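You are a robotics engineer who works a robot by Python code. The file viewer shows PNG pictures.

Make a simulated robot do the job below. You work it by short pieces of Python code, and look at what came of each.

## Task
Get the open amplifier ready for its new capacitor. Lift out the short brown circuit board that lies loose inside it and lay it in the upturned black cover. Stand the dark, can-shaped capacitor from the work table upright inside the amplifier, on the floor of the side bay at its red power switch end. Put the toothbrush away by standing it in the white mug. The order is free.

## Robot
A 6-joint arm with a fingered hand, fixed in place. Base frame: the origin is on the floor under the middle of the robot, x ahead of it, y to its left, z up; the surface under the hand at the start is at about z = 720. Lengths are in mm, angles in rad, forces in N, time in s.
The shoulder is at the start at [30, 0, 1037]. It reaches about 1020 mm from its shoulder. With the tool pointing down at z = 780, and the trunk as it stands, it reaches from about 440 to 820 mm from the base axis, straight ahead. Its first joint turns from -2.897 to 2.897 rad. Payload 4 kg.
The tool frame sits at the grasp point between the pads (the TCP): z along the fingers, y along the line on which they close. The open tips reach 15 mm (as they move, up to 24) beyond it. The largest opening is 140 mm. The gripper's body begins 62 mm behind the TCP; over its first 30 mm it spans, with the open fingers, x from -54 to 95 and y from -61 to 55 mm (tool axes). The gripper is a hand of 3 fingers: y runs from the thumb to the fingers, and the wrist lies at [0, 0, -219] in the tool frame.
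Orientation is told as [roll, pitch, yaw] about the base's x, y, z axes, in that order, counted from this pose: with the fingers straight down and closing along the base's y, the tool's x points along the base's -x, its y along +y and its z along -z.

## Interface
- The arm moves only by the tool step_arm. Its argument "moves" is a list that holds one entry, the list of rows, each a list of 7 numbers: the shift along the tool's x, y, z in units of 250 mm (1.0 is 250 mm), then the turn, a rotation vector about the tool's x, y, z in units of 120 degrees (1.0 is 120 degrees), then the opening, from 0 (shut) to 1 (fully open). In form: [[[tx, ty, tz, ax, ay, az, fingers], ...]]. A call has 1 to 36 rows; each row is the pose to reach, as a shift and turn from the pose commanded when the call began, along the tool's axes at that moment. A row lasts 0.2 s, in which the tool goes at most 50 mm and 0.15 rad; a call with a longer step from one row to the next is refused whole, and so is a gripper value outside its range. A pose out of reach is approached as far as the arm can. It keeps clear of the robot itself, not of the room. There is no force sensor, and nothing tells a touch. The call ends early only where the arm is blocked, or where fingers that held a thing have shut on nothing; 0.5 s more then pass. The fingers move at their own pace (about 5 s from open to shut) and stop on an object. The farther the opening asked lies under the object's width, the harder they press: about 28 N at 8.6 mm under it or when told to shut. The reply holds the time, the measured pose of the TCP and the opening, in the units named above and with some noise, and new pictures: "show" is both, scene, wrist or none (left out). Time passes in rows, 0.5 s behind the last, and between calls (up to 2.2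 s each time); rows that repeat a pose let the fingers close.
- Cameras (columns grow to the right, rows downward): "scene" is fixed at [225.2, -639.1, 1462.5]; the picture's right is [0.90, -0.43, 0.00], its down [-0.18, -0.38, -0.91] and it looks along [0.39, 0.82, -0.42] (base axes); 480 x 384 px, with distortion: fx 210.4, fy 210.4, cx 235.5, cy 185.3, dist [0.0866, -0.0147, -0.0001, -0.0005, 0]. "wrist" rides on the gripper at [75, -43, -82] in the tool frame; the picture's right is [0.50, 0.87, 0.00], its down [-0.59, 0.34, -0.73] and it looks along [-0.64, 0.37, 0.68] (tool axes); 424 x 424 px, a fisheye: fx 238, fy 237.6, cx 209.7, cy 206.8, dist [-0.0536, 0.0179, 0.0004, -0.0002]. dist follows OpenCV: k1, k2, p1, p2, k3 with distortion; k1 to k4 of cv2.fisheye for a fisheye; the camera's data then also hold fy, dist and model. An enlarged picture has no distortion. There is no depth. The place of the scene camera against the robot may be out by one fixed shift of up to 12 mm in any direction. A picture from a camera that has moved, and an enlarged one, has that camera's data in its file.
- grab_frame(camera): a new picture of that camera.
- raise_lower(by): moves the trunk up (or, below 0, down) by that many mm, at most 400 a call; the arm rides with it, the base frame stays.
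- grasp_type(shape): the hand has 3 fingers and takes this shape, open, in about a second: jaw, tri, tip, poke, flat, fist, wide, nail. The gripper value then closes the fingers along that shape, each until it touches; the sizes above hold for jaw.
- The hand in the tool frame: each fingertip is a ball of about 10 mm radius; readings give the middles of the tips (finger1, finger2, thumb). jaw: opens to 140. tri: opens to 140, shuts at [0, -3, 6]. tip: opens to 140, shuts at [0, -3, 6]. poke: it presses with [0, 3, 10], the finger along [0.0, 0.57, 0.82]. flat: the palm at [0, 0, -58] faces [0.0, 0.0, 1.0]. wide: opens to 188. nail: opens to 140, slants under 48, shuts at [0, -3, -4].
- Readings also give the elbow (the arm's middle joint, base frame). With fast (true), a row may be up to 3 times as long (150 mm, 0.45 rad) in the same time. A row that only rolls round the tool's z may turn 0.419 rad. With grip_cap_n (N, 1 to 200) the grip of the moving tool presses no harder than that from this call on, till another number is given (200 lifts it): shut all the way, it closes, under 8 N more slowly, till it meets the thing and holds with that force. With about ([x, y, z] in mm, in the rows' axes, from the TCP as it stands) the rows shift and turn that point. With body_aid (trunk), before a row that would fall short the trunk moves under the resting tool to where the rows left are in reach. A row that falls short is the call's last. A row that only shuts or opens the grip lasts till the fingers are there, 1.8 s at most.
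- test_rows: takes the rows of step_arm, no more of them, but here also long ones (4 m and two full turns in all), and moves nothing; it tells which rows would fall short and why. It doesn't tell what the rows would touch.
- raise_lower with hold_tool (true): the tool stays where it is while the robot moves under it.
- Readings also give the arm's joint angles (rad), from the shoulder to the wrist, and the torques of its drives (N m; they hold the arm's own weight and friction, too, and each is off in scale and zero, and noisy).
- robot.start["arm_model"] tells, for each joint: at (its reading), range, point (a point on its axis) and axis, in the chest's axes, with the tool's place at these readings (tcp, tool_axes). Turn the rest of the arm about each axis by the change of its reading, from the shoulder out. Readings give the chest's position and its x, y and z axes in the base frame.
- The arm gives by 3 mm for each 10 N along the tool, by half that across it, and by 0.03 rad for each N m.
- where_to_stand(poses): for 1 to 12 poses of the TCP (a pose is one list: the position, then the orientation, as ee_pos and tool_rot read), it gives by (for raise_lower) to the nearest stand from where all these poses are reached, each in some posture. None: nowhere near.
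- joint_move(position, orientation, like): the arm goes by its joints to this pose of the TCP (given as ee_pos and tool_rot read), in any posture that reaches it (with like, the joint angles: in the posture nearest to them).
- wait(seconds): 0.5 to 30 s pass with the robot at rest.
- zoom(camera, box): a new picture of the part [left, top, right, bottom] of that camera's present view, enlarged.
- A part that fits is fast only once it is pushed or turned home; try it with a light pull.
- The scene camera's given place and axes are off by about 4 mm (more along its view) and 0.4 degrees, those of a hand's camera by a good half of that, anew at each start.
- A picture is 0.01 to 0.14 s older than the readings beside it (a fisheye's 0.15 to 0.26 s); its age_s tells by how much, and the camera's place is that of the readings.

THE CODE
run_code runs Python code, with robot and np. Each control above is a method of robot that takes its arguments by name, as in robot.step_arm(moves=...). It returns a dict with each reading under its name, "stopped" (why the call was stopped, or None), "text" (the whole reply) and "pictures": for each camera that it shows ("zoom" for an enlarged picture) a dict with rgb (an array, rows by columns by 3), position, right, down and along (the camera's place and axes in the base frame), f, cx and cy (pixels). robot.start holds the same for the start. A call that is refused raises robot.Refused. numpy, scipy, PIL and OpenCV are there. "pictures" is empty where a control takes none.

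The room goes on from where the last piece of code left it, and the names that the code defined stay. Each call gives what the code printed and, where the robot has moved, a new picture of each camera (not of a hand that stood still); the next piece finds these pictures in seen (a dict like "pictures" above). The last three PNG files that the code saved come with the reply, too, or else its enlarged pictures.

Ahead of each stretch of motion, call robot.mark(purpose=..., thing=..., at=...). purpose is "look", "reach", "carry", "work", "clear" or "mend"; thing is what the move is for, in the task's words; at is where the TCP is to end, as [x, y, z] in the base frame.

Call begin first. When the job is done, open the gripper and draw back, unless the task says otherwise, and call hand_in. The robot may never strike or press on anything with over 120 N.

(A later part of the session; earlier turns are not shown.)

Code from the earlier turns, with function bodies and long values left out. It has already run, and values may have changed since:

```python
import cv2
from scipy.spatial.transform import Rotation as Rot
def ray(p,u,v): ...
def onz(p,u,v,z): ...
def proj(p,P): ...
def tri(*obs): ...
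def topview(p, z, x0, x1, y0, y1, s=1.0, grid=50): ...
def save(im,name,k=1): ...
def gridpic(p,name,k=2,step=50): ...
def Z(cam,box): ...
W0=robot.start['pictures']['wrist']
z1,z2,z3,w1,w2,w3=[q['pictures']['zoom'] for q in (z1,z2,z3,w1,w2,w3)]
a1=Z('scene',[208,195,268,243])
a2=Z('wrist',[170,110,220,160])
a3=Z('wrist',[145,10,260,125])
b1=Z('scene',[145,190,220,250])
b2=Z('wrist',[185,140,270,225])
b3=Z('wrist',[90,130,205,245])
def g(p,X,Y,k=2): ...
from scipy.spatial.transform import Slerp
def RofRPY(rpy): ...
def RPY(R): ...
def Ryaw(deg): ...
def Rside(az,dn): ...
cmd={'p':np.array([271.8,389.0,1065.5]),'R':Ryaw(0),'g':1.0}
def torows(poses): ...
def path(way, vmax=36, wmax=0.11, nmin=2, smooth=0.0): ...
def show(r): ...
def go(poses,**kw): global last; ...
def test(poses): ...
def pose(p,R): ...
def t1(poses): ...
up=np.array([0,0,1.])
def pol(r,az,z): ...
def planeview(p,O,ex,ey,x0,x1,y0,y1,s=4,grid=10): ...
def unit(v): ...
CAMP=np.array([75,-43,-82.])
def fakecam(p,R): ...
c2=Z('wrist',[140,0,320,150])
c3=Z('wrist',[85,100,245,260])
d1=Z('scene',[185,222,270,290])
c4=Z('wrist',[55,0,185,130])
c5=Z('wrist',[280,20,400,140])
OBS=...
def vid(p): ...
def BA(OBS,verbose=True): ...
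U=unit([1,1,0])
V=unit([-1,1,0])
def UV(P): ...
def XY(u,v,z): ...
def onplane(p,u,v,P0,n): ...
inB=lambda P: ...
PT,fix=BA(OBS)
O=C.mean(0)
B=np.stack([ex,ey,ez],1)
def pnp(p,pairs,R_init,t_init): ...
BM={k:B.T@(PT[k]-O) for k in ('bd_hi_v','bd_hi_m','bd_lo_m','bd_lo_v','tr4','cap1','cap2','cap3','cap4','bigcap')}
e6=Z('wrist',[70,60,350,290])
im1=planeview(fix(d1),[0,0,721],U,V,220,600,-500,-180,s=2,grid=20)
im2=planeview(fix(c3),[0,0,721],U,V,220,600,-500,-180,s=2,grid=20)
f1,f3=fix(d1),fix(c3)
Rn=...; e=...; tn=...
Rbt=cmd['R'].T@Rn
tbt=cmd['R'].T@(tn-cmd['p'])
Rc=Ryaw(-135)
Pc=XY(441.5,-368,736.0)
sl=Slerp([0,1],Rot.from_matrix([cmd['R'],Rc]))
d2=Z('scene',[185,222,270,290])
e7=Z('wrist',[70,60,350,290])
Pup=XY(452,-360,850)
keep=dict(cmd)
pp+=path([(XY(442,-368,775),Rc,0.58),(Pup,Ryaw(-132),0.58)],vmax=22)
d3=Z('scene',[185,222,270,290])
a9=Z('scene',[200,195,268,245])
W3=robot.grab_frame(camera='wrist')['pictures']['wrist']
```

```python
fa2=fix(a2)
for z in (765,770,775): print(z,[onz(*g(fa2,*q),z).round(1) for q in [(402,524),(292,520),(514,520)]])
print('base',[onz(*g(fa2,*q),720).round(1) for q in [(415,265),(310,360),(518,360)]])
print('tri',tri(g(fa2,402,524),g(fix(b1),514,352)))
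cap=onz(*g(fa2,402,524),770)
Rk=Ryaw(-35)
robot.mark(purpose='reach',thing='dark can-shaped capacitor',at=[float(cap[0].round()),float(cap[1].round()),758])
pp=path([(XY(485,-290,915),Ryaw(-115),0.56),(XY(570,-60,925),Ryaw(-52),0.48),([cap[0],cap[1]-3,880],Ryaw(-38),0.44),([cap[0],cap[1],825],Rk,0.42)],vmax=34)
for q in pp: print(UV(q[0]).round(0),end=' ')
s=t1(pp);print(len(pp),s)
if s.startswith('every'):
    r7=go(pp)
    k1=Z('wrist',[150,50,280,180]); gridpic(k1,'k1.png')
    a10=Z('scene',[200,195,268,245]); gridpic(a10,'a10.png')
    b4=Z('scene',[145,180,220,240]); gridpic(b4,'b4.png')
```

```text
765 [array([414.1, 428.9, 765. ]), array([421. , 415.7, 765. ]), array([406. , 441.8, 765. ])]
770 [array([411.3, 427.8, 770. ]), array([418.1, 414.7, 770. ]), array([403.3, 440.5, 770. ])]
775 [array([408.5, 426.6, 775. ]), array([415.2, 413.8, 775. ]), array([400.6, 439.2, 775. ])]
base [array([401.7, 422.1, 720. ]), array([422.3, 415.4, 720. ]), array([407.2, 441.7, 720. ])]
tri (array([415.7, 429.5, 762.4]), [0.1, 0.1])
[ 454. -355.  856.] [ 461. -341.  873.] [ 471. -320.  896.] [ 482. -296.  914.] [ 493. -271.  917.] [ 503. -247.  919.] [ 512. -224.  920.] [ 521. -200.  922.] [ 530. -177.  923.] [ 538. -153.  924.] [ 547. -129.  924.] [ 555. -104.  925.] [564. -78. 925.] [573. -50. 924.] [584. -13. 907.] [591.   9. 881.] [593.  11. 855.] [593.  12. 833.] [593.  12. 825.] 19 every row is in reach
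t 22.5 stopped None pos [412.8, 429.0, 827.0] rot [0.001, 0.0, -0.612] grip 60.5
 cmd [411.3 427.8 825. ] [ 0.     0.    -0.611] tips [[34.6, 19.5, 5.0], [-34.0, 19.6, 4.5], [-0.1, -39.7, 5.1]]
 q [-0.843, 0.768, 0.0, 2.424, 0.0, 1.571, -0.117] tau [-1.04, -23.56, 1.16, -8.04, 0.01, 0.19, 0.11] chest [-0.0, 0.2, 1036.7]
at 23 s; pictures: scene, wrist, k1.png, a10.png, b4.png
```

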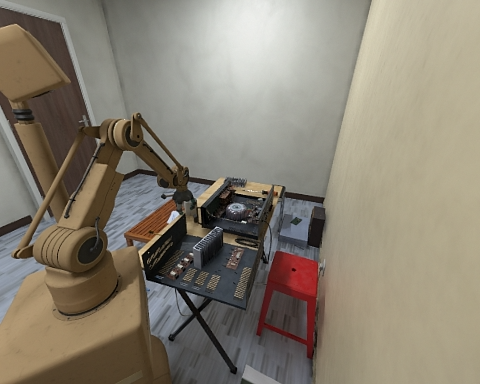

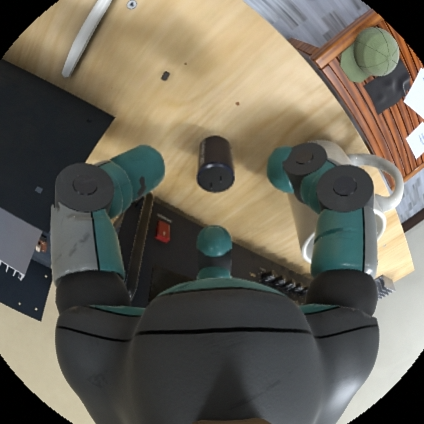

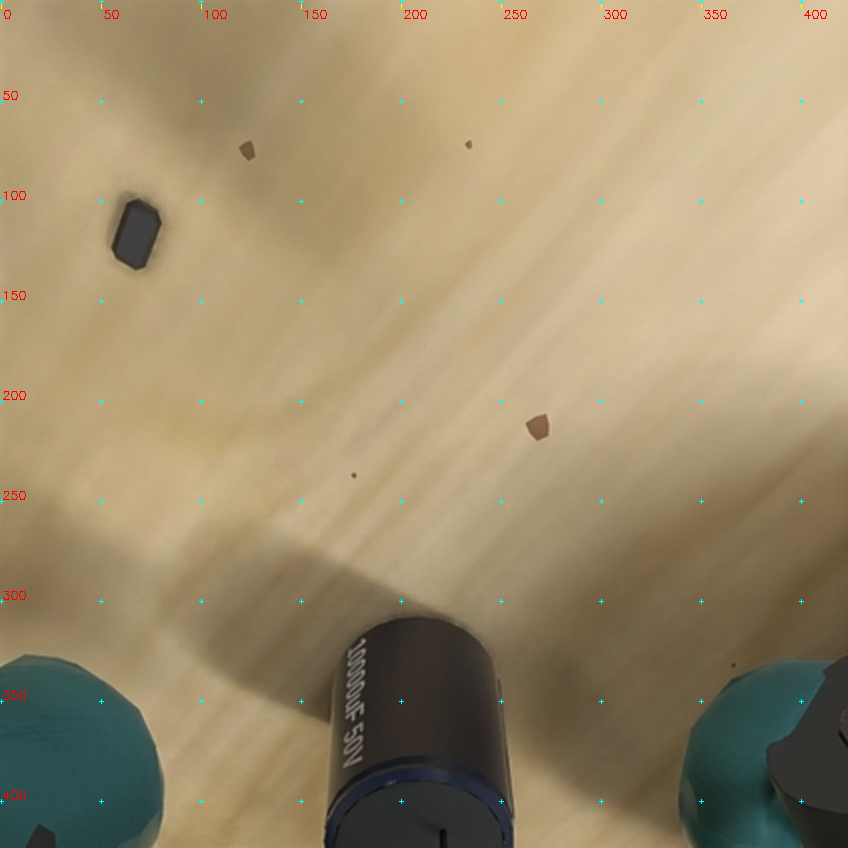

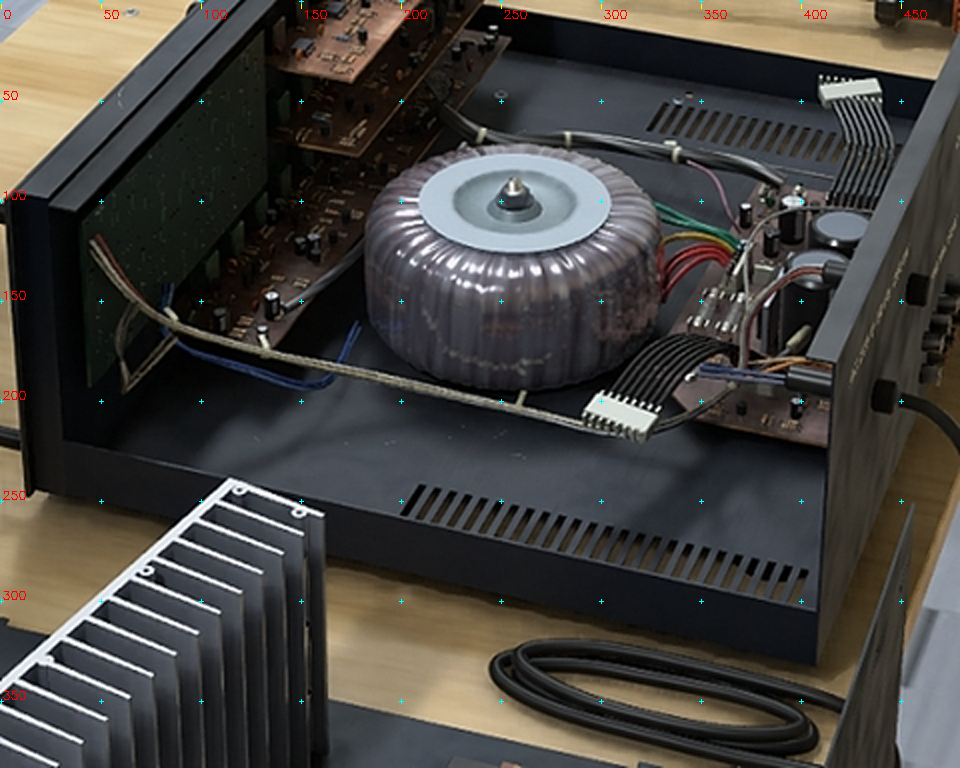

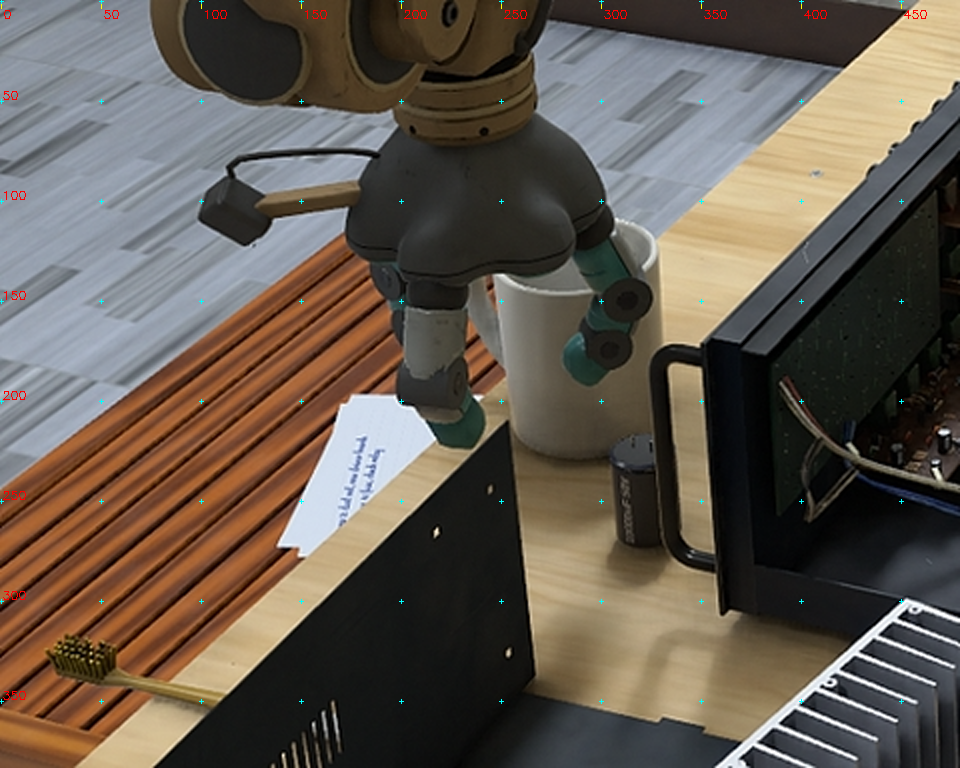

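```python
k2=Z('wrist',[180,128,252,200]); gridpic(k2,'k2.png')
b5=Z('scene',[180,205,210,229]); gridpic(b5,'b5.png')
k3=Z('wrist',[50,0,200,150]); gridpic(k3,'k3.png')
W4=robot.grab_frame(camera='wrist')['pictures']['wrist']
print(k1['position'],k2['position'],W4['position'],cmd['p']+cmd['R']@CAMP)
```

```text
[326.2 435.4 907.2] [326.2 435.4 907.2] [326.2 435.4 907.2] [325.19048812 435.56472431 907.        ]
at 23 s; pictures: k2.png, b5.png, k3.png
```

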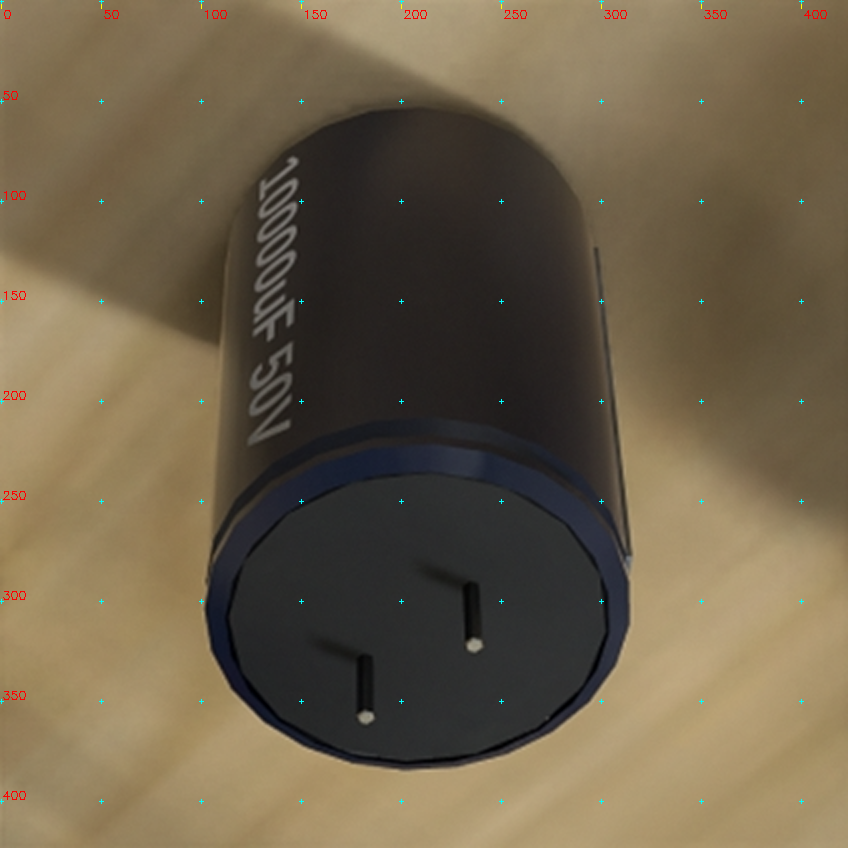

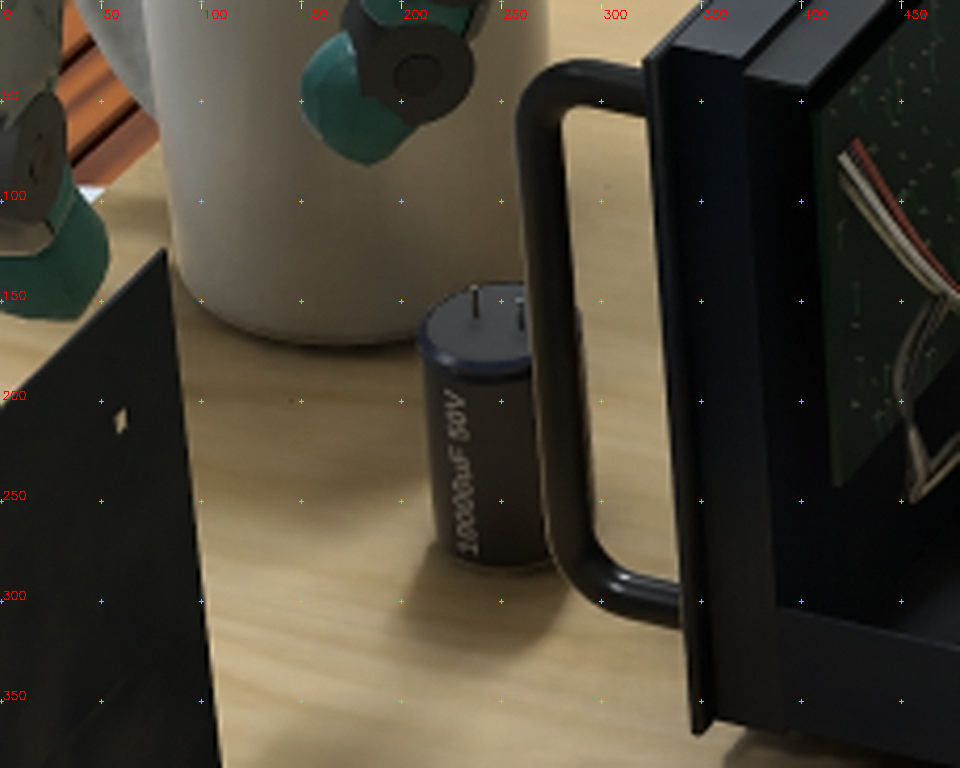

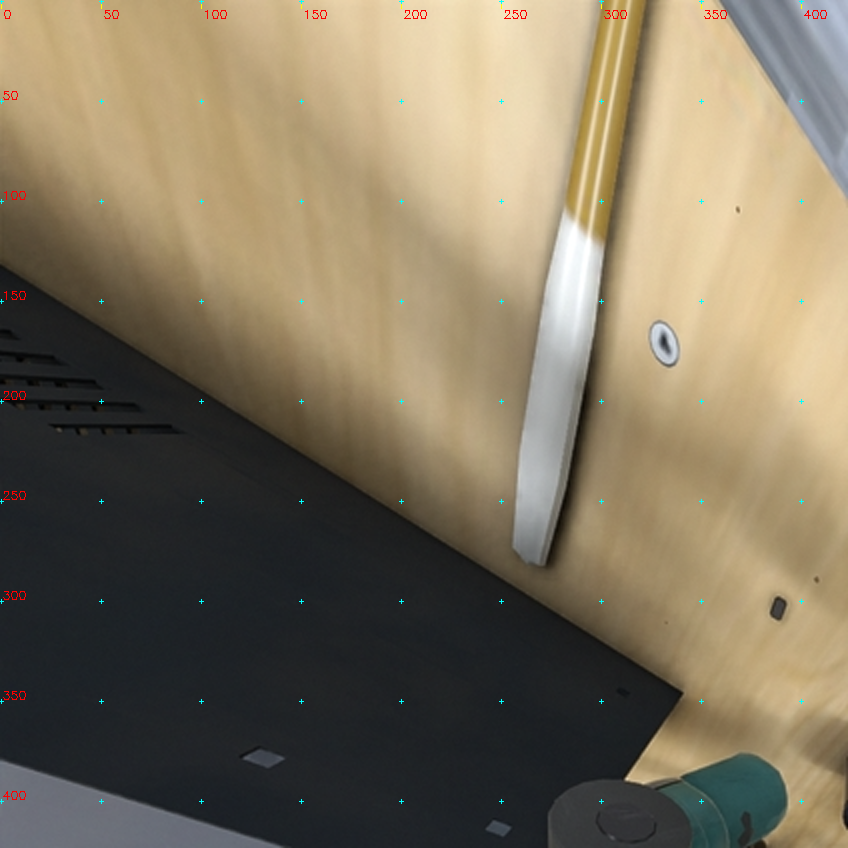

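```python
OBS['tscrew'].append(g(k3,664,343));OBS['crumb'].append(g(k1,136,234));OBS['dot1'].append(g(k3,666,623));OBS['cov_bot'].append(g(k3,683,692));OBS['brush_j'].append(g(k3,585,228))
OBS['dot2']=[g(a2,588,355),g(k1,539,427)];OBS['dot3']=[g(a2,661,101),g(k1,468,145)];OBS['dot4']=[g(a2,642,691),g(k1,733,665),g(b5,291,400)]
OBS['pin1']=[g(k2,474,645),g(b5,474,288)];OBS['pin2']=[g(k2,366,717),g(b5,519,299)]
OBS['pin1b']=[g(k2,471,587),g(b5,476,318)];OBS['pin2b']=[g(k2,365,660),g(b5,522,330)]
OBS['brush_end']=[g(a3,186,565),g(k3,528,561)]
PT,fix=BA(OBS,False)
for k in ('pin1','pin2','pin1b','pin2b','dot1','dot2','dot3','dot4','tscrew','brush_j','brush_end','mug','cov_top','front_top','scratch','speck','hole','vent0'): print(k,PT[k].round(1),UV(PT[k]).round(1))
cap=(PT['pin1b']+PT['pin2b'])/2;print('cap',cap,UV(cap))
print('width',np.linalg.norm(onz(*g(fix(k2),206,612),cap[2]-1)-onz(*g(fix(k2),630,612),cap[2]-1)))
print('handle',[UV(tri(g(fix(b5),*a),g(fix(b3),*b))[0]).round(1) for a,b in [((546,95),(425,375)),((583,585),(484,165))]])
k4=Z('wrist',[100,170,330,320]); gridpic(k4,'k4.png')
```

```text
pin1 [466.8 433.7 762.2] [636.8 -23.4 762.2]
pin2 [473.  424.6 763.4] [634.7 -34.2 763.4]
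pin1b [466.2 433.7 755.6] [636.3 -23.  755.6]
pin2b [472.6 424.5 756.6] [634.4 -34.  756.6]
dot1 [372.  344.6 721.3] [506.7 -19.4 721.3]
dot2 [417.6 456.2 690. ] [617.9  27.3 690. ]
dot3 [371.1 443.7 702. ] [576.2  51.3 702. ]
dot4 [450.  486.6 715.9] [662.3  25.9 715.9]
tscrew [302.3 376.6 718.7] [480.1  52.6 718.7]
brush_j [283.6 366.2 723.7] [459.5  58.4 723.7]
brush_end [345.4 305.5 728.9] [460.3 -28.2 728.9]
mug [475.1 530.5 811.9] [711.   39.1 811.9]
cov_top [400.2 340.3 848. ] [523.6 -42.4 848. ]
front_top [482.7 334.9 867.4] [ 578.1 -104.5  867.4]
scratch [628.8 303.5 730. ] [ 659.2 -230.   730. ]
speck [612.1 310.6 729.9] [ 652.5 -213.2  729.9]
hole [693.1 144.7 728.9] [ 592.4 -387.8  728.9]
vent0 [742.3 157.5 730.7] [ 636.2 -413.5  730.7]
cap [469.41184697 429.10278257 756.09219161] [635.34578754 -28.50281278 756.09219161]
width 34.2932570174457
handle [array([590.8, -77. , 847. ]), array([589.1, -79. , 747.1])]
at 23 s; pictures: k4.png
```

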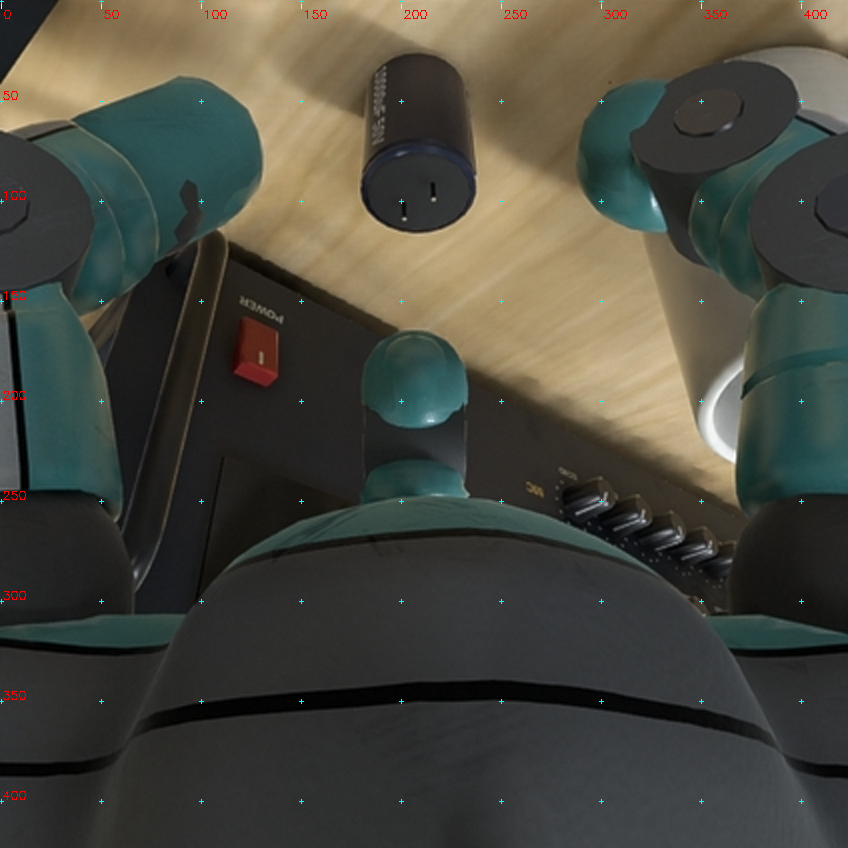

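```python
for nm,p,qs in [('a2',a2,[(588,355),(661,101),(642,691),(284,615)]),('a3',a3,[(420,746),(479,785),(374,744),(505,549)]),('w1',w1,[(2*218.5,2*342),(2*204,2*289.5)]),('k1',k1,[(539,427),(468,145),(733,665),(247,150),(353,475),(136,234)]),('k3',k3,[(778,608),(816,580),(738,210)]),('b5',b5,[(291,400)]),('c4',c4,[(805,64)])]:
    print(nm,p['f'],p['cx'],p['cy'],[onz(*g(fix(p),*q),719.5).round(1)[:2].tolist() for q in qs])
```

```text
a2 1581.7 318.0 718.8 [[402.0, 449.0], [364.5, 439.5], [447.7, 484.3], [463.4, 429.2]]
a3 507.0 235.4 606.9 [[362.2, 409.8], [364.2, 439.1], [371.0, 392.9], [284.7, 404.0]]
w1 441.4 225.5 492.8 [[402.2, 448.4], [362.2, 410.4]]
k1 587.9 194.0 490.4 [[406.9, 453.3], [367.1, 443.3], [455.1, 490.7], [364.9, 412.3], [412.0, 421.9], [373.7, 394.1]]
k3 201.6 432.2 432.2 [[373.3, 393.9], [364.8, 412.0], [282.8, 406.1]]
b5 3373.0 885.2 -313.6 [[445.4, 479.3]]
c4 208.3 446.5 446.5 [[463.1, 428.9]]
at 23 s; pictures: none, as the robot has not moved
```

```python
print({k:v for k,v in k2.items() if k!='rgb'});print({k:v for k,v in W4.items() if k!='rgb'})
fk=fakecam(cmd['p'],cmd['R']);print(fk['position'],fk['right'],fk['down'],fk['along'])
for k in ('dot2','dot3','dot4','pin1','pin2','pin1b','pin2b','brush_end'): OBS.pop(k)
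kid=vid(k1)
OB0={k:[o for o in v if vid(o[0])!=kid] for k,v in OBS.items()}
PT,fix=BA(OB0,False)
def rewarp(src,dst):
    h,w=dst['rgb'].shape[:2];u,v=np.meshgrid(np.arange(w),np.arange(h))
    d=((u-dst['cx'])/dst['f']).reshape(-1,1)*dst['right']+((v-dst['cy'])/dst['f']).reshape(-1,1)*dst['down']+dst['along']
    uv=proj(src,src['position']+d*300).astype(np.float32)
    return cv2.remap(np.ascontiguousarray(src['rgb']),uv[:,0].reshape(h,w),uv[:,1].reshape(h,w),cv2.INTER_CUBIC)
save(np.vstack([np.hstack([rewarp(W4,k),k['rgb']]) for k in (k1,k2)]),'cmp.png')
im=cv2.resize(b4['rgb'],None,fx=2,fy=2,interpolation=cv2.INTER_CUBIC)
for t in r7['fingertips']+[CAMP]:
    P=cmd['p']+cmd['R']@np.array(t);q=(proj(fix(b4),P)[0]+.5)*2
    cv2.circle(im,(int(round(q[0])),int(round(q[1]))),int(20*b4['f']/((P-b4['position'])@b4['along'])),(255,0,0),1)
save(im,'ov.png')
save(np.hstack([topview(fix(q),719.5,270,520,300,560,2.4) for q in (W0,W4)]),'tv.png')
```

```text
{'position': array([326.2, 435.4, 907.2]), 'right': array([ 8.720e-02,  9.962e-01, -5.000e-04]), 'down': array([ 0.6756, -0.0588,  0.7349]), 'along': array([ 0.7321, -0.0644, -0.6781]), 'f': 1315.8, 'cx': 174.7, 'cy': 461.7, 'age_s': 0.209}
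{'position': array([326.2, 435.4, 907.2]), 'right': array([ 8.720e-02,  9.962e-01, -5.000e-04]), 'down': array([ 0.6756, -0.0588,  0.7349]), 'along': array([ 0.7321, -0.0644, -0.6781]), 'f': 238.0, 'cx': 209.7, 'cy': 206.8, 'fy': 237.6, 'dist': array([-0.0536,  0.0179,  0.0004, -0.0002]), 'model': 'fisheye', 'age_s': 0.209}
[325.19048812 435.56472431 907.        ] [8.76409055e-02 9.96190204e-01 3.00000000e-04] [ 0.67610381 -0.0595704   0.7344    ] [ 0.73170444 -0.06419861 -0.6787    ]
at 23 s; pictures: cmp.png, ov.png, tv.png
```

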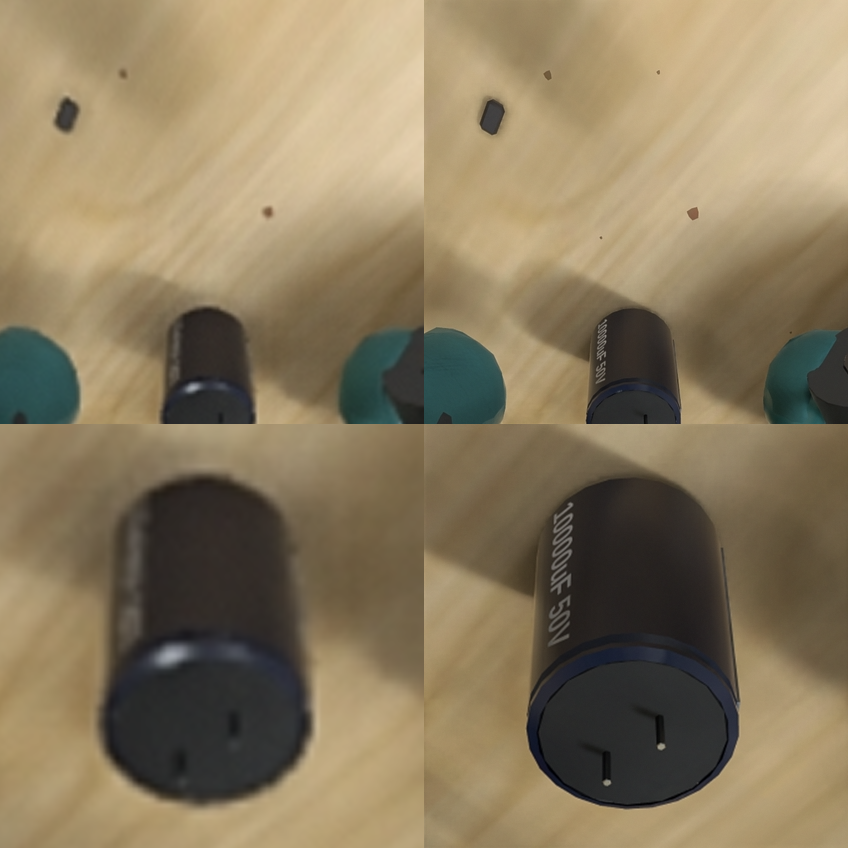

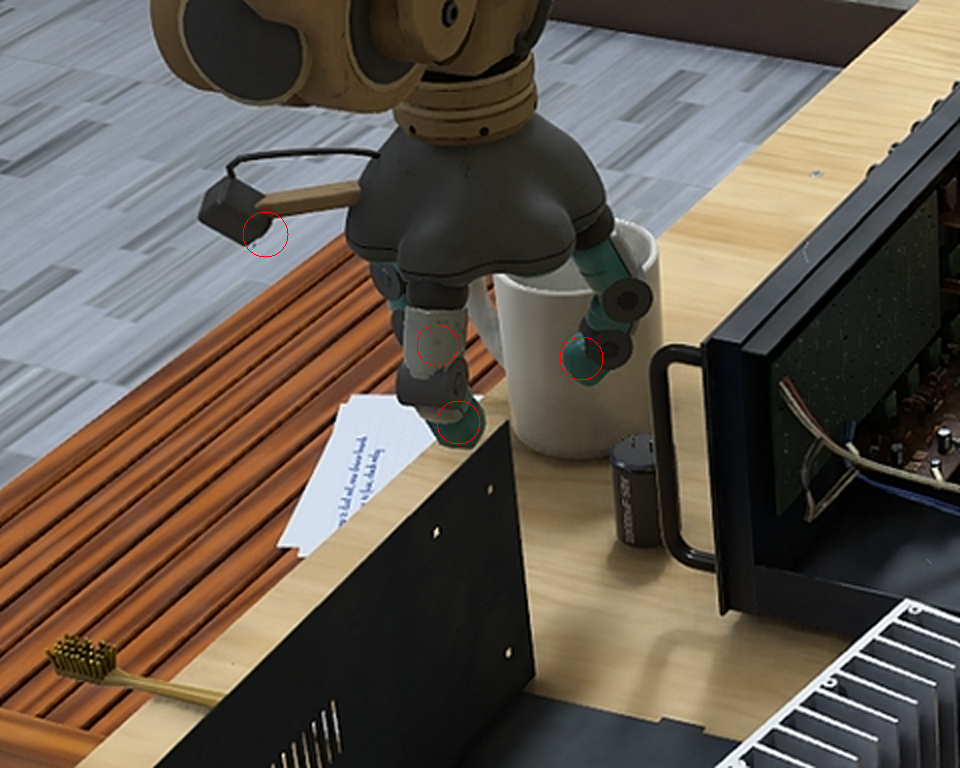

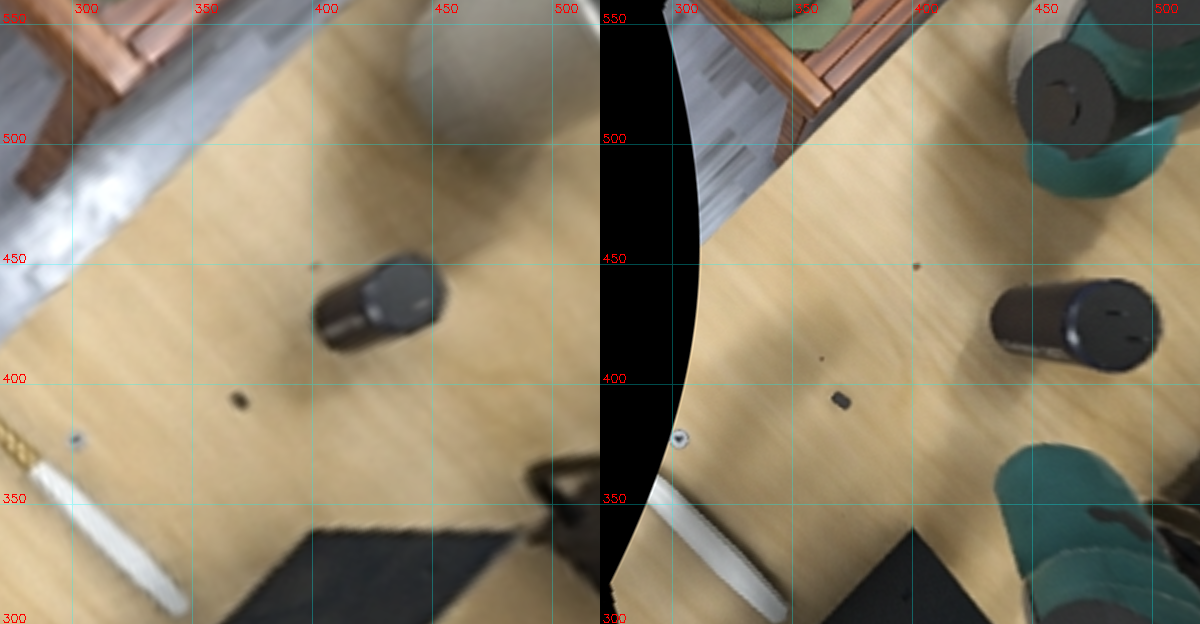

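```python
rw=robot.wait(seconds=0.8);show(rw)
k2=Z('wrist',[170,135,265,230]); gridpic(k2,'k2.png')
b5=Z('scene',[180,205,210,229]); gridpic(b5,'b5.png')
W5=robot.grab_frame(camera='wrist')['pictures']['wrist']
save(np.hstack([topview(fix(q),719.5,330,580,300,560,2.4) for q in (W4,W5)]),'tv.png')
```

```text
t 23.3 stopped None pos [412.8, 429.0, 827.1] rot [0.001, 0.0, -0.612] grip 60.5
 cmd [411.3 427.8 825. ] [ 0.     0.    -0.611] tips [[34.6, 19.5, 5.0], [-34.0, 19.6, 4.5], [-0.1, -39.7, 5.1]]
 q [-0.843, 0.768, 0.0, 2.424, 0.0, 1.571, -0.117] tau [-1.13, -22.7, 0.98, -7.88, -0.08, 0.15, 0.05] chest [-0.0, 0.3, 1036.6]
at 23 s; pictures: scene, wrist, k2.png, b5.png, tv.png
```

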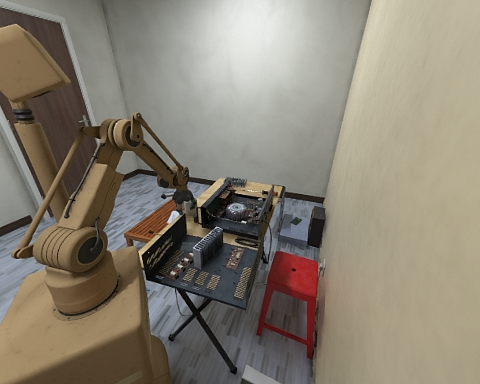

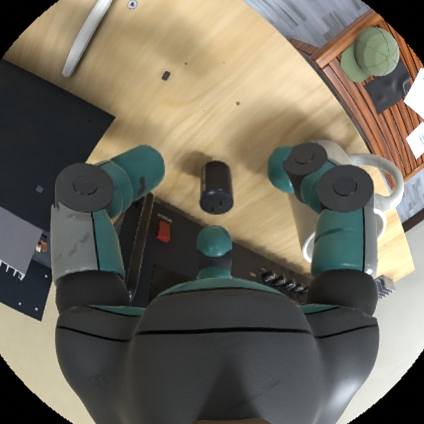

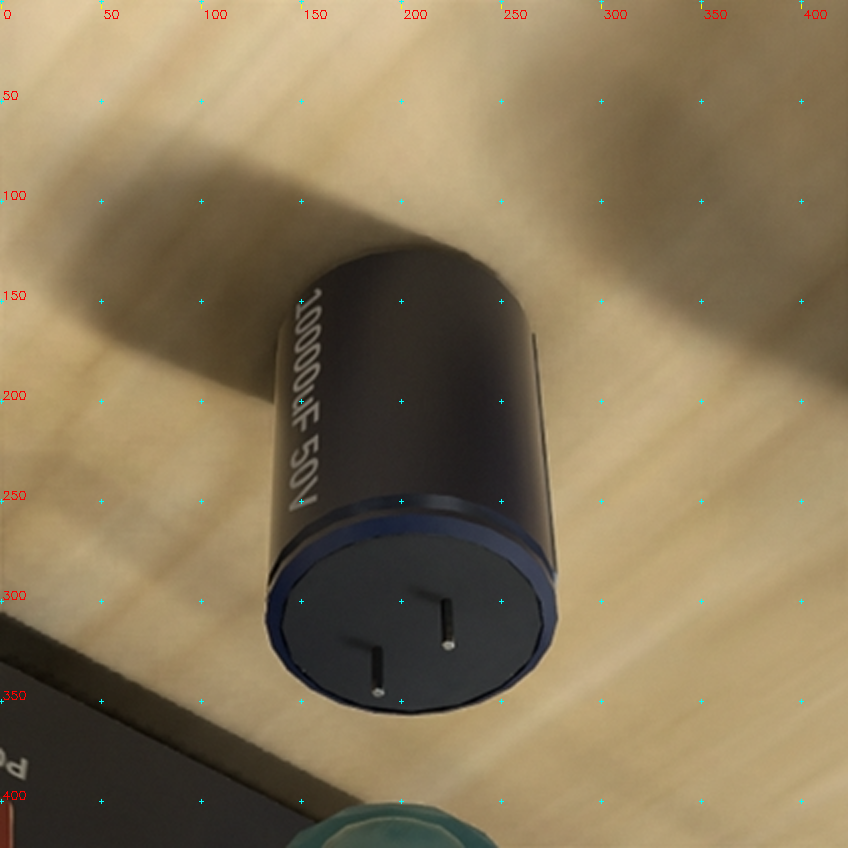

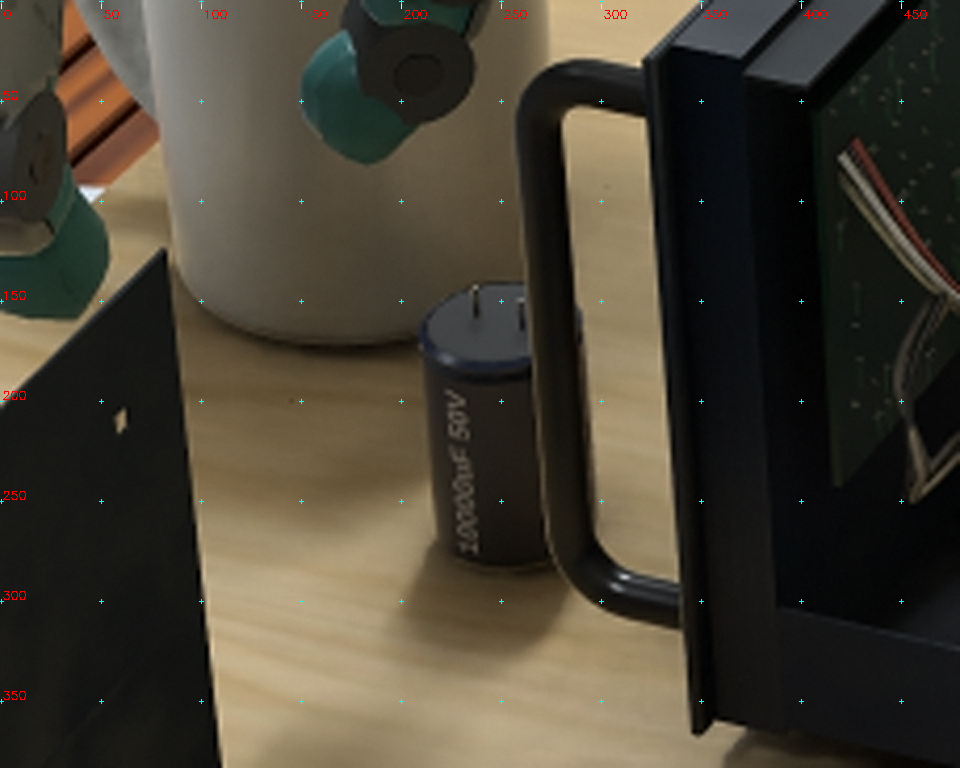

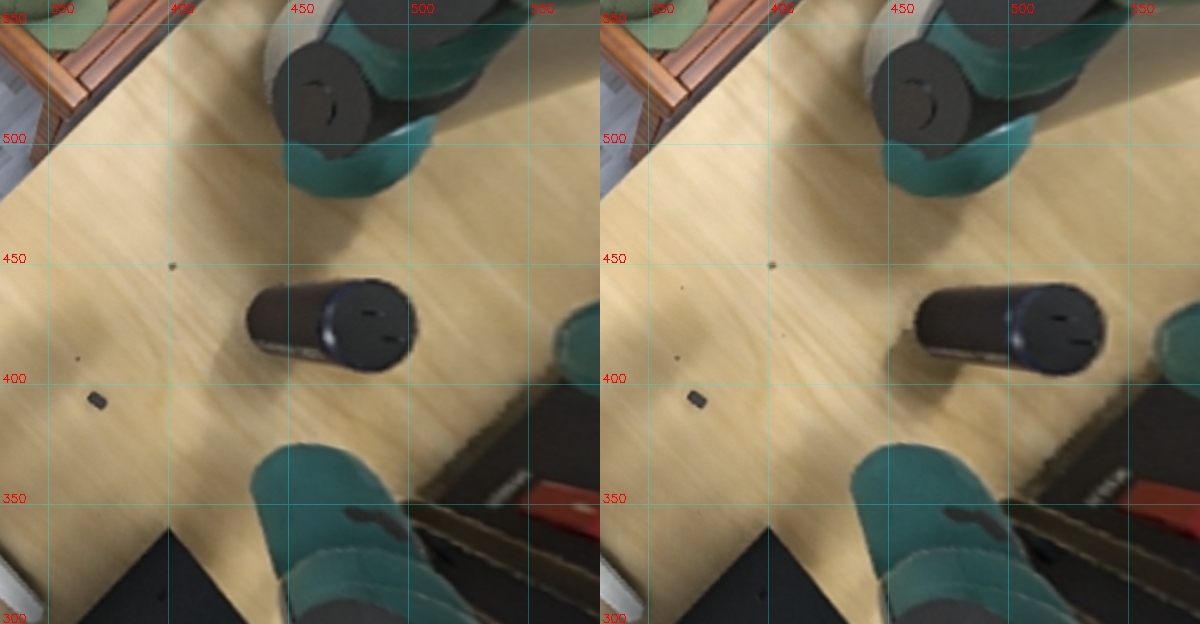

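```python
print(k2['position'])
k3=Z('wrist',[50,0,200,150]);k1=Z('wrist',[150,50,280,180]);k4=Z('wrist',[100,170,330,320])
gridpic(k3,'k3.png');gridpic(k1,'k1.png');gridpic(k4,'k4.png')
fk2,fb5=fix(k2),fix(b5)
pins=[tri(g(fk2,*a),g(fb5,*b)) for a,b in [((448,645),(474,288)),((378,692),(519,299)),((446,602),(476,318)),((377,650),(522,330))]];print(pins)
cap=(pins[2][0]+pins[3][0])/2;print('cap',cap,UV(cap),'w',np.linalg.norm(onz(*g(fk2,265,615),cap[2]-1)-onz(*g(fk2,558,615),cap[2]-1)))
print('base front',onz(*g(fk2,405,246),719.5))
print('panel top edge',[UV(onz(*g(fix(p),*q),868)).round(1) for p,q in [(c2,(46,255)),(c2,(363,0)),(c5,(0,232)),(c5,(290,0))]])
print('handle',[UV(tri(g(fb5,*a),g(fix(b3),*b))[0]).round(1) for a,b in [((546,95),(425,375)),((583,585),(484,165))]])
# hand joints seen by the scene camera (finger 2) and by the wrist camera (finger 1, thumb)
def rz(P,ang):
    t=cmd['R'].T@(P-cmd['p']);e=np.array([np.cos(ang),np.sin(ang),0]);return round(t@e,1),round(t[2],1)
for nm,p,ang,qs in [('f2',fix(b4),np.radians(150),[(627/2,297/2),(608/2,349/2),(653/2,297/2)]),('f1',fix(W5),np.radians(30),[(344,186),(304,156),(373,186)]),('th',fix(W5),np.radians(-90),[(85,186),(55,186)])]:
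    n=cmd['R']@np.array([-np.sin(ang),np.cos(ang),0]);n=n*np.sign(n@(p['position']-cmd['p']))
    print(nm,[rz(onplane(p,*q,cmd['p']+n*12,n),ang) for q in qs])
```

```text
[326.2 435.5 907.3]
[(array([471.8, 429.4, 770.7]), [0.3, 0.3]), (array([478.2, 421.9, 770.9]), [0.2, 0.2]), (array([471.8, 429.3, 764.4]), [0.5, 0.5]), (array([478.4, 421.7, 764.4]), [0.5, 0.5])]
cap [475.1 425.5 764.4] [636.82036714 -35.07249635 764.4       ] w 30.3565121656214
base front [460.83652643 426.78730292 719.5       ]
panel top edge [array([ 578.7, -103.7,  868. ]), array([ 639.7, -103.6,  868. ]), array([ 663.6, -103.4,  868. ]), array([ 714.9, -103.5,  868. ])]
handle [array([591.6, -76.4, 847.8]), array([589.7, -78.1, 748.6])]
f2 [(np.float64(60.8), np.float64(-28.8)), (np.float64(50.4), np.float64(-4.2)), (np.float64(72.2), np.float64(-26.6))]
f1 [(np.float64(58.0), np.float64(-28.6)), (np.float64(49.3), np.float64(-5.9)), (np.float64(67.7), np.float64(-33.3))]
th [(np.float64(57.9), np.float64(-28.6)), (np.float64(67.8), np.float64(-33.5))]
at 23 s; pictures: k3.png, k1.png, k4.png
```

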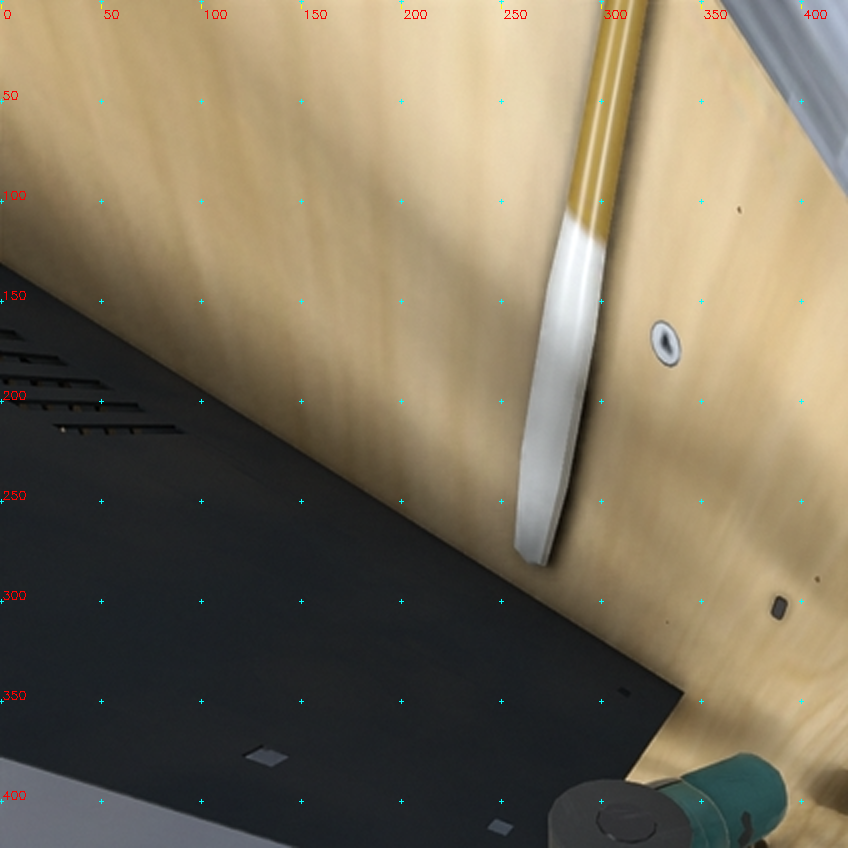

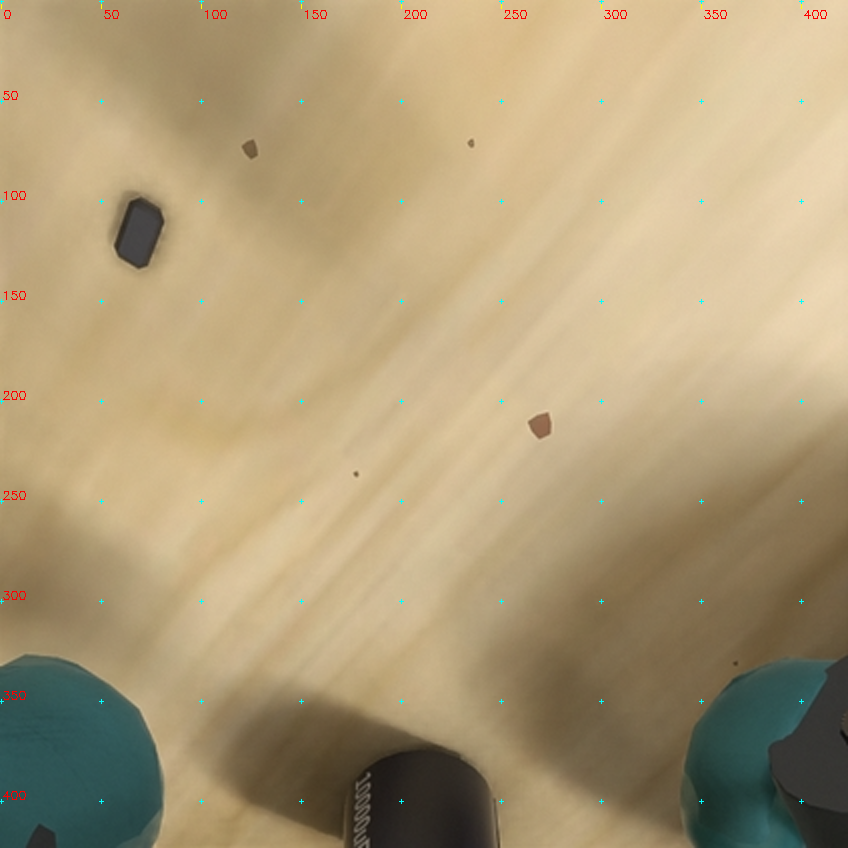

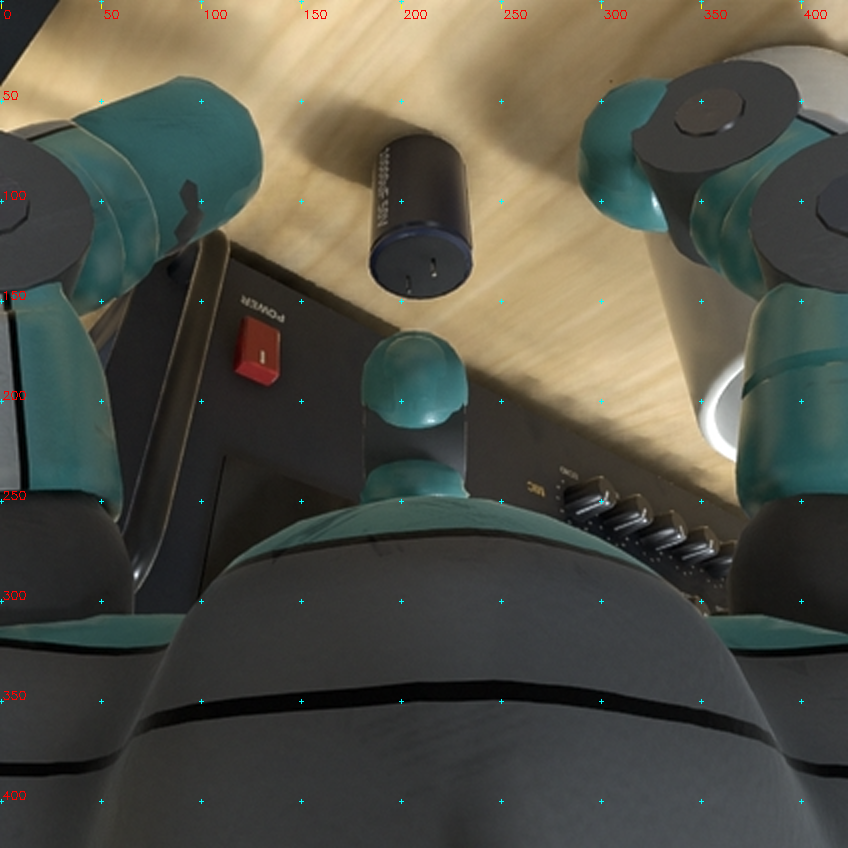

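```python
def handpts(op):
    r=op/2+10;pts=[]
    J=[(46,-64),(np.interp(r,[10,25,40,80],[46,54,60,66]),-29),(r+10,-5),(r,5)]
    for a in np.radians([30,150,-90]):
        e=np.array([np.cos(a),np.sin(a),0]);n=np.array([-np.sin(a),np.cos(a),0])
        for (r0,z0),(r1_,z1_) in zip(J[:-1],J[1:]):
            for t in np.linspace(0,1,5): pts.append([*(e*(r0+(r1_-r0)*t)+[0,0,z0+(z1_-z0)*t]),11.5])
        for (r0,z0),rr in zip(J[1:3],(12,10.5)):
            for s in (-12,12):
                for b in np.linspace(0,2*np.pi,12,endpoint=False): pts.append([*(e*(r0+rr*np.cos(b))+n*s+[0,0,z0+rr*np.sin(b)]),0])
        pts.append([*(e*44+[0,0,-74]),19])
    for rr,z in [(50,-60),(56,-68),(56,-80),(55,-92),(48,-108),(36,-125),(36,-150),(55,-165),(60,-200),(60,-240)]:
        for b in np.linspace(0,2*np.pi,48,endpoint=False): pts.append([rr*np.cos(b),rr*np.sin(b),z,0])
    for rr,z,s in [(99,-95,21),(75,-98,10),(92,-120,8)]: pts.append([rr*.866,-rr*.5,z,s])
    return np.array(pts)
def dbox(Q,lo,hi):
    d=np.maximum(np.array(lo)-Q,Q-np.array(hi));return np.linalg.norm(np.maximum(d,0),axis=1)+np.minimum(d.max(1),0)
def dcyl(Q,u,v,r,z1_):
    d=np.stack([np.hypot(Q[:,0]-u,Q[:,1]-v)-r,Q[:,2]-z1_],1);return np.linalg.norm(np.maximum(d,0),axis=1)+np.minimum(d.max(1),0)
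def dpoly(Q,pl,r):
    out=[]
    for a,b in zip(np.array(pl[:-1],float),np.array(pl[1:],float)):
        t=np.clip((Q-a)@(b-a)/((b-a)@(b-a)),0,1);out.append(np.linalg.norm(Q-a-t[:,None]*(b-a),axis=1))
    return np.min(out,0)-r
OBST={'panel':lambda Q:dbox(Q,[578,-131,720],[1020,-103.5,868]),
 'handle':lambda Q:dpoly(Q,[(591,-104,850),(591,-77,849),(590,-77,748),(590,-104,747)],5),
 'switch':lambda Q:dbox(Q,[606,-104,750],[632,-95,785]),
 'knobs':lambda Q:dbox(Q,[765,-104,735],[1000,-82,850]),
 'mug':lambda Q:dcyl(Q,712,40,41,814),
 'coverwall':lambda Q:dbox(Q,[200,-50,720],[525,-41,849]),
 'heatsink':lambda Q:dbox(Q,[318,-274,720],[497,-200,826]),
 'rear':lambda Q:dbox(Q,[582,-430,720],[1020,-418,866]),
 'lip':lambda Q:dbox(Q,[583,-430,720],[587,-110,757]),
 'trafo':lambda Q:dcyl(Q,761,-247,66,795),
 'boards':lambda Q:np.minimum(dbox(Q,[691,-164,720],[1000,-110,770]),dbox(Q,[772,-169,720],[1000,-110,845]))}
MUV=np.stack([U,V,up])
def clear(p,R,op):
    H=handpts(op);Q=(np.array(p)+H[:,:3]@R.T)@MUV.T
    return {k:round(float((f(Q)-H[:,3]).min()),1) for k,f in OBST.items()}
def lean(R,deg,diruv):
    d=U*np.cos(np.radians(diruv))+V*np.sin(np.radians(diruv));return Rot.from_rotvec(np.cross(up,d)*np.radians(deg)).as_matrix()@R
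cap=np.array([475.3,425.5,764.5])
for tl in (0,5,8,12):
    best=[]
    for yw in range(-50,-10,3):
        for dr in ([0] if tl==0 else range(45,166,15)):
            R=lean(Ryaw(yw),tl,dr);c=clear(np.array([cap[0],cap[1],750])-R[:,2]*5,R,48)
            best.append((min(c.values()),yw,dr,{k:v for k,v in c.items() if v<30}))
    best.sort(key=lambda x:-x[0]);print(tl,*best[:3],sep='\n  ')
```

```text
0
  (2.3, -29, 0, {'panel': 11.3, 'handle': 2.3, 'mug': 6.7, 'boards': 24.6})
  (1.7, -23, 0, {'panel': 12.3, 'handle': 1.7, 'mug': 12.9, 'boards': 26.0})
  (1.3, -35, 0, {'panel': 7.3, 'handle': 1.6, 'mug': 1.3, 'boards': 25.9})
5
  (6.2, -26, 90, {'panel': 16.7, 'handle': 6.2, 'mug': 7.4, 'boards': 28.9})
  (6.1, -26, 75, {'panel': 16.6, 'handle': 7.5, 'mug': 6.1, 'boards': 28.1})
  (6.0, -23, 75, {'panel': 18.6, 'handle': 6.2, 'mug': 6.0, 'boards': 29.2})
8
  (6.8, -29, 105, {'panel': 16.5, 'handle': 7.3, 'mug': 6.8})
  (6.7, -26, 105, {'panel': 18.7, 'handle': 6.8, 'mug': 6.7})
  (6.7, -23, 105, {'panel': 21.1, 'handle': 6.7, 'mug': 6.7})
12
  (6.8, -23, 120, {'panel': 23.3, 'handle': 6.8, 'mug': 8.6})
  (6.5, -29, 120, {'panel': 18.8, 'handle': 6.5, 'mug': 8.6})
  (6.4, -26, 120, {'panel': 21.0, 'handle': 6.4, 'mug': 8.4})
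at 23 s; pictures: none, as the robot has not moved
```

```python
def overlay(p,curves,name=None,k=2):
    im=cv2.resize(p['rgb'],None,fx=k,fy=k,interpolation=cv2.INTER_CUBIC)
    for c in curves: cv2.polylines(im,[((proj(fix(p),c)+.5)*k).round().astype(np.int32)],False,(255,0,0),1)
    if name: save(im,name)
    return im
def circ(c,r): a=np.linspace(0,2*np.pi,60);return np.array(c)+r*np.stack([np.cos(a),np.sin(a),0*a],1)
cur=[circ(XY(712,40,813),40),circ(XY(712,40,722),40),circ(cap,15),circ([*cap[:2],720],15),np.array([XY(*q) for q in [(591,-104,850),(591,-77,849),(590,-77,748),(590,-104,747)]]),np.array([XY(*q) for q in [(578.5,-103.5,868),(578.5,-103.5,729),(900,-103.5,729)]])]
overlay(k4,cur,'o1.png');overlay(b1,cur,'o2.png');overlay(b2,cur,'o3.png')
Rk=lean(Ryaw(-25),6,90);Pk=np.array([cap[0],cap[1],750.5])-Rk[:,2]*5
pp=path([(Pk+XY(-6,10,58),lean(Ryaw(-26),5.5,90),0.35),(Pk+XY(0,2,28),Rk,0.34),(Pk,Rk,0.34)],vmax=15)
for q in pp: print(UV(q[0]).round(0),{k:v for k,v in clear(q[0],q[1],q[2]*140).items() if v<20})
print(t1(pp))
```

```text
[596.   9. 825.] {}
[605.   1. 824.] {}
[616. -10. 822.] {}
[626. -19. 818.] {}
[632. -26. 812.] {'handle': 18.2, 'mug': 18.5}
[636. -30. 797.] {'handle': 12.6, 'mug': 11.3}
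[637. -33. 781.] {'handle': 8.7, 'mug': 10.2}
[637. -34. 768.] {'panel': 18.9, 'handle': 7.7, 'mug': 10.2}
[637. -35. 759.] {'panel': 18.4, 'handle': 7.3, 'mug': 9.2}
[637. -35. 755.] {'panel': 18.3, 'handle': 7.2, 'mug': 6.6}
every row is in reach
at 23 s; pictures: scene, wrist, o1.png, o2.png, o3.png
```

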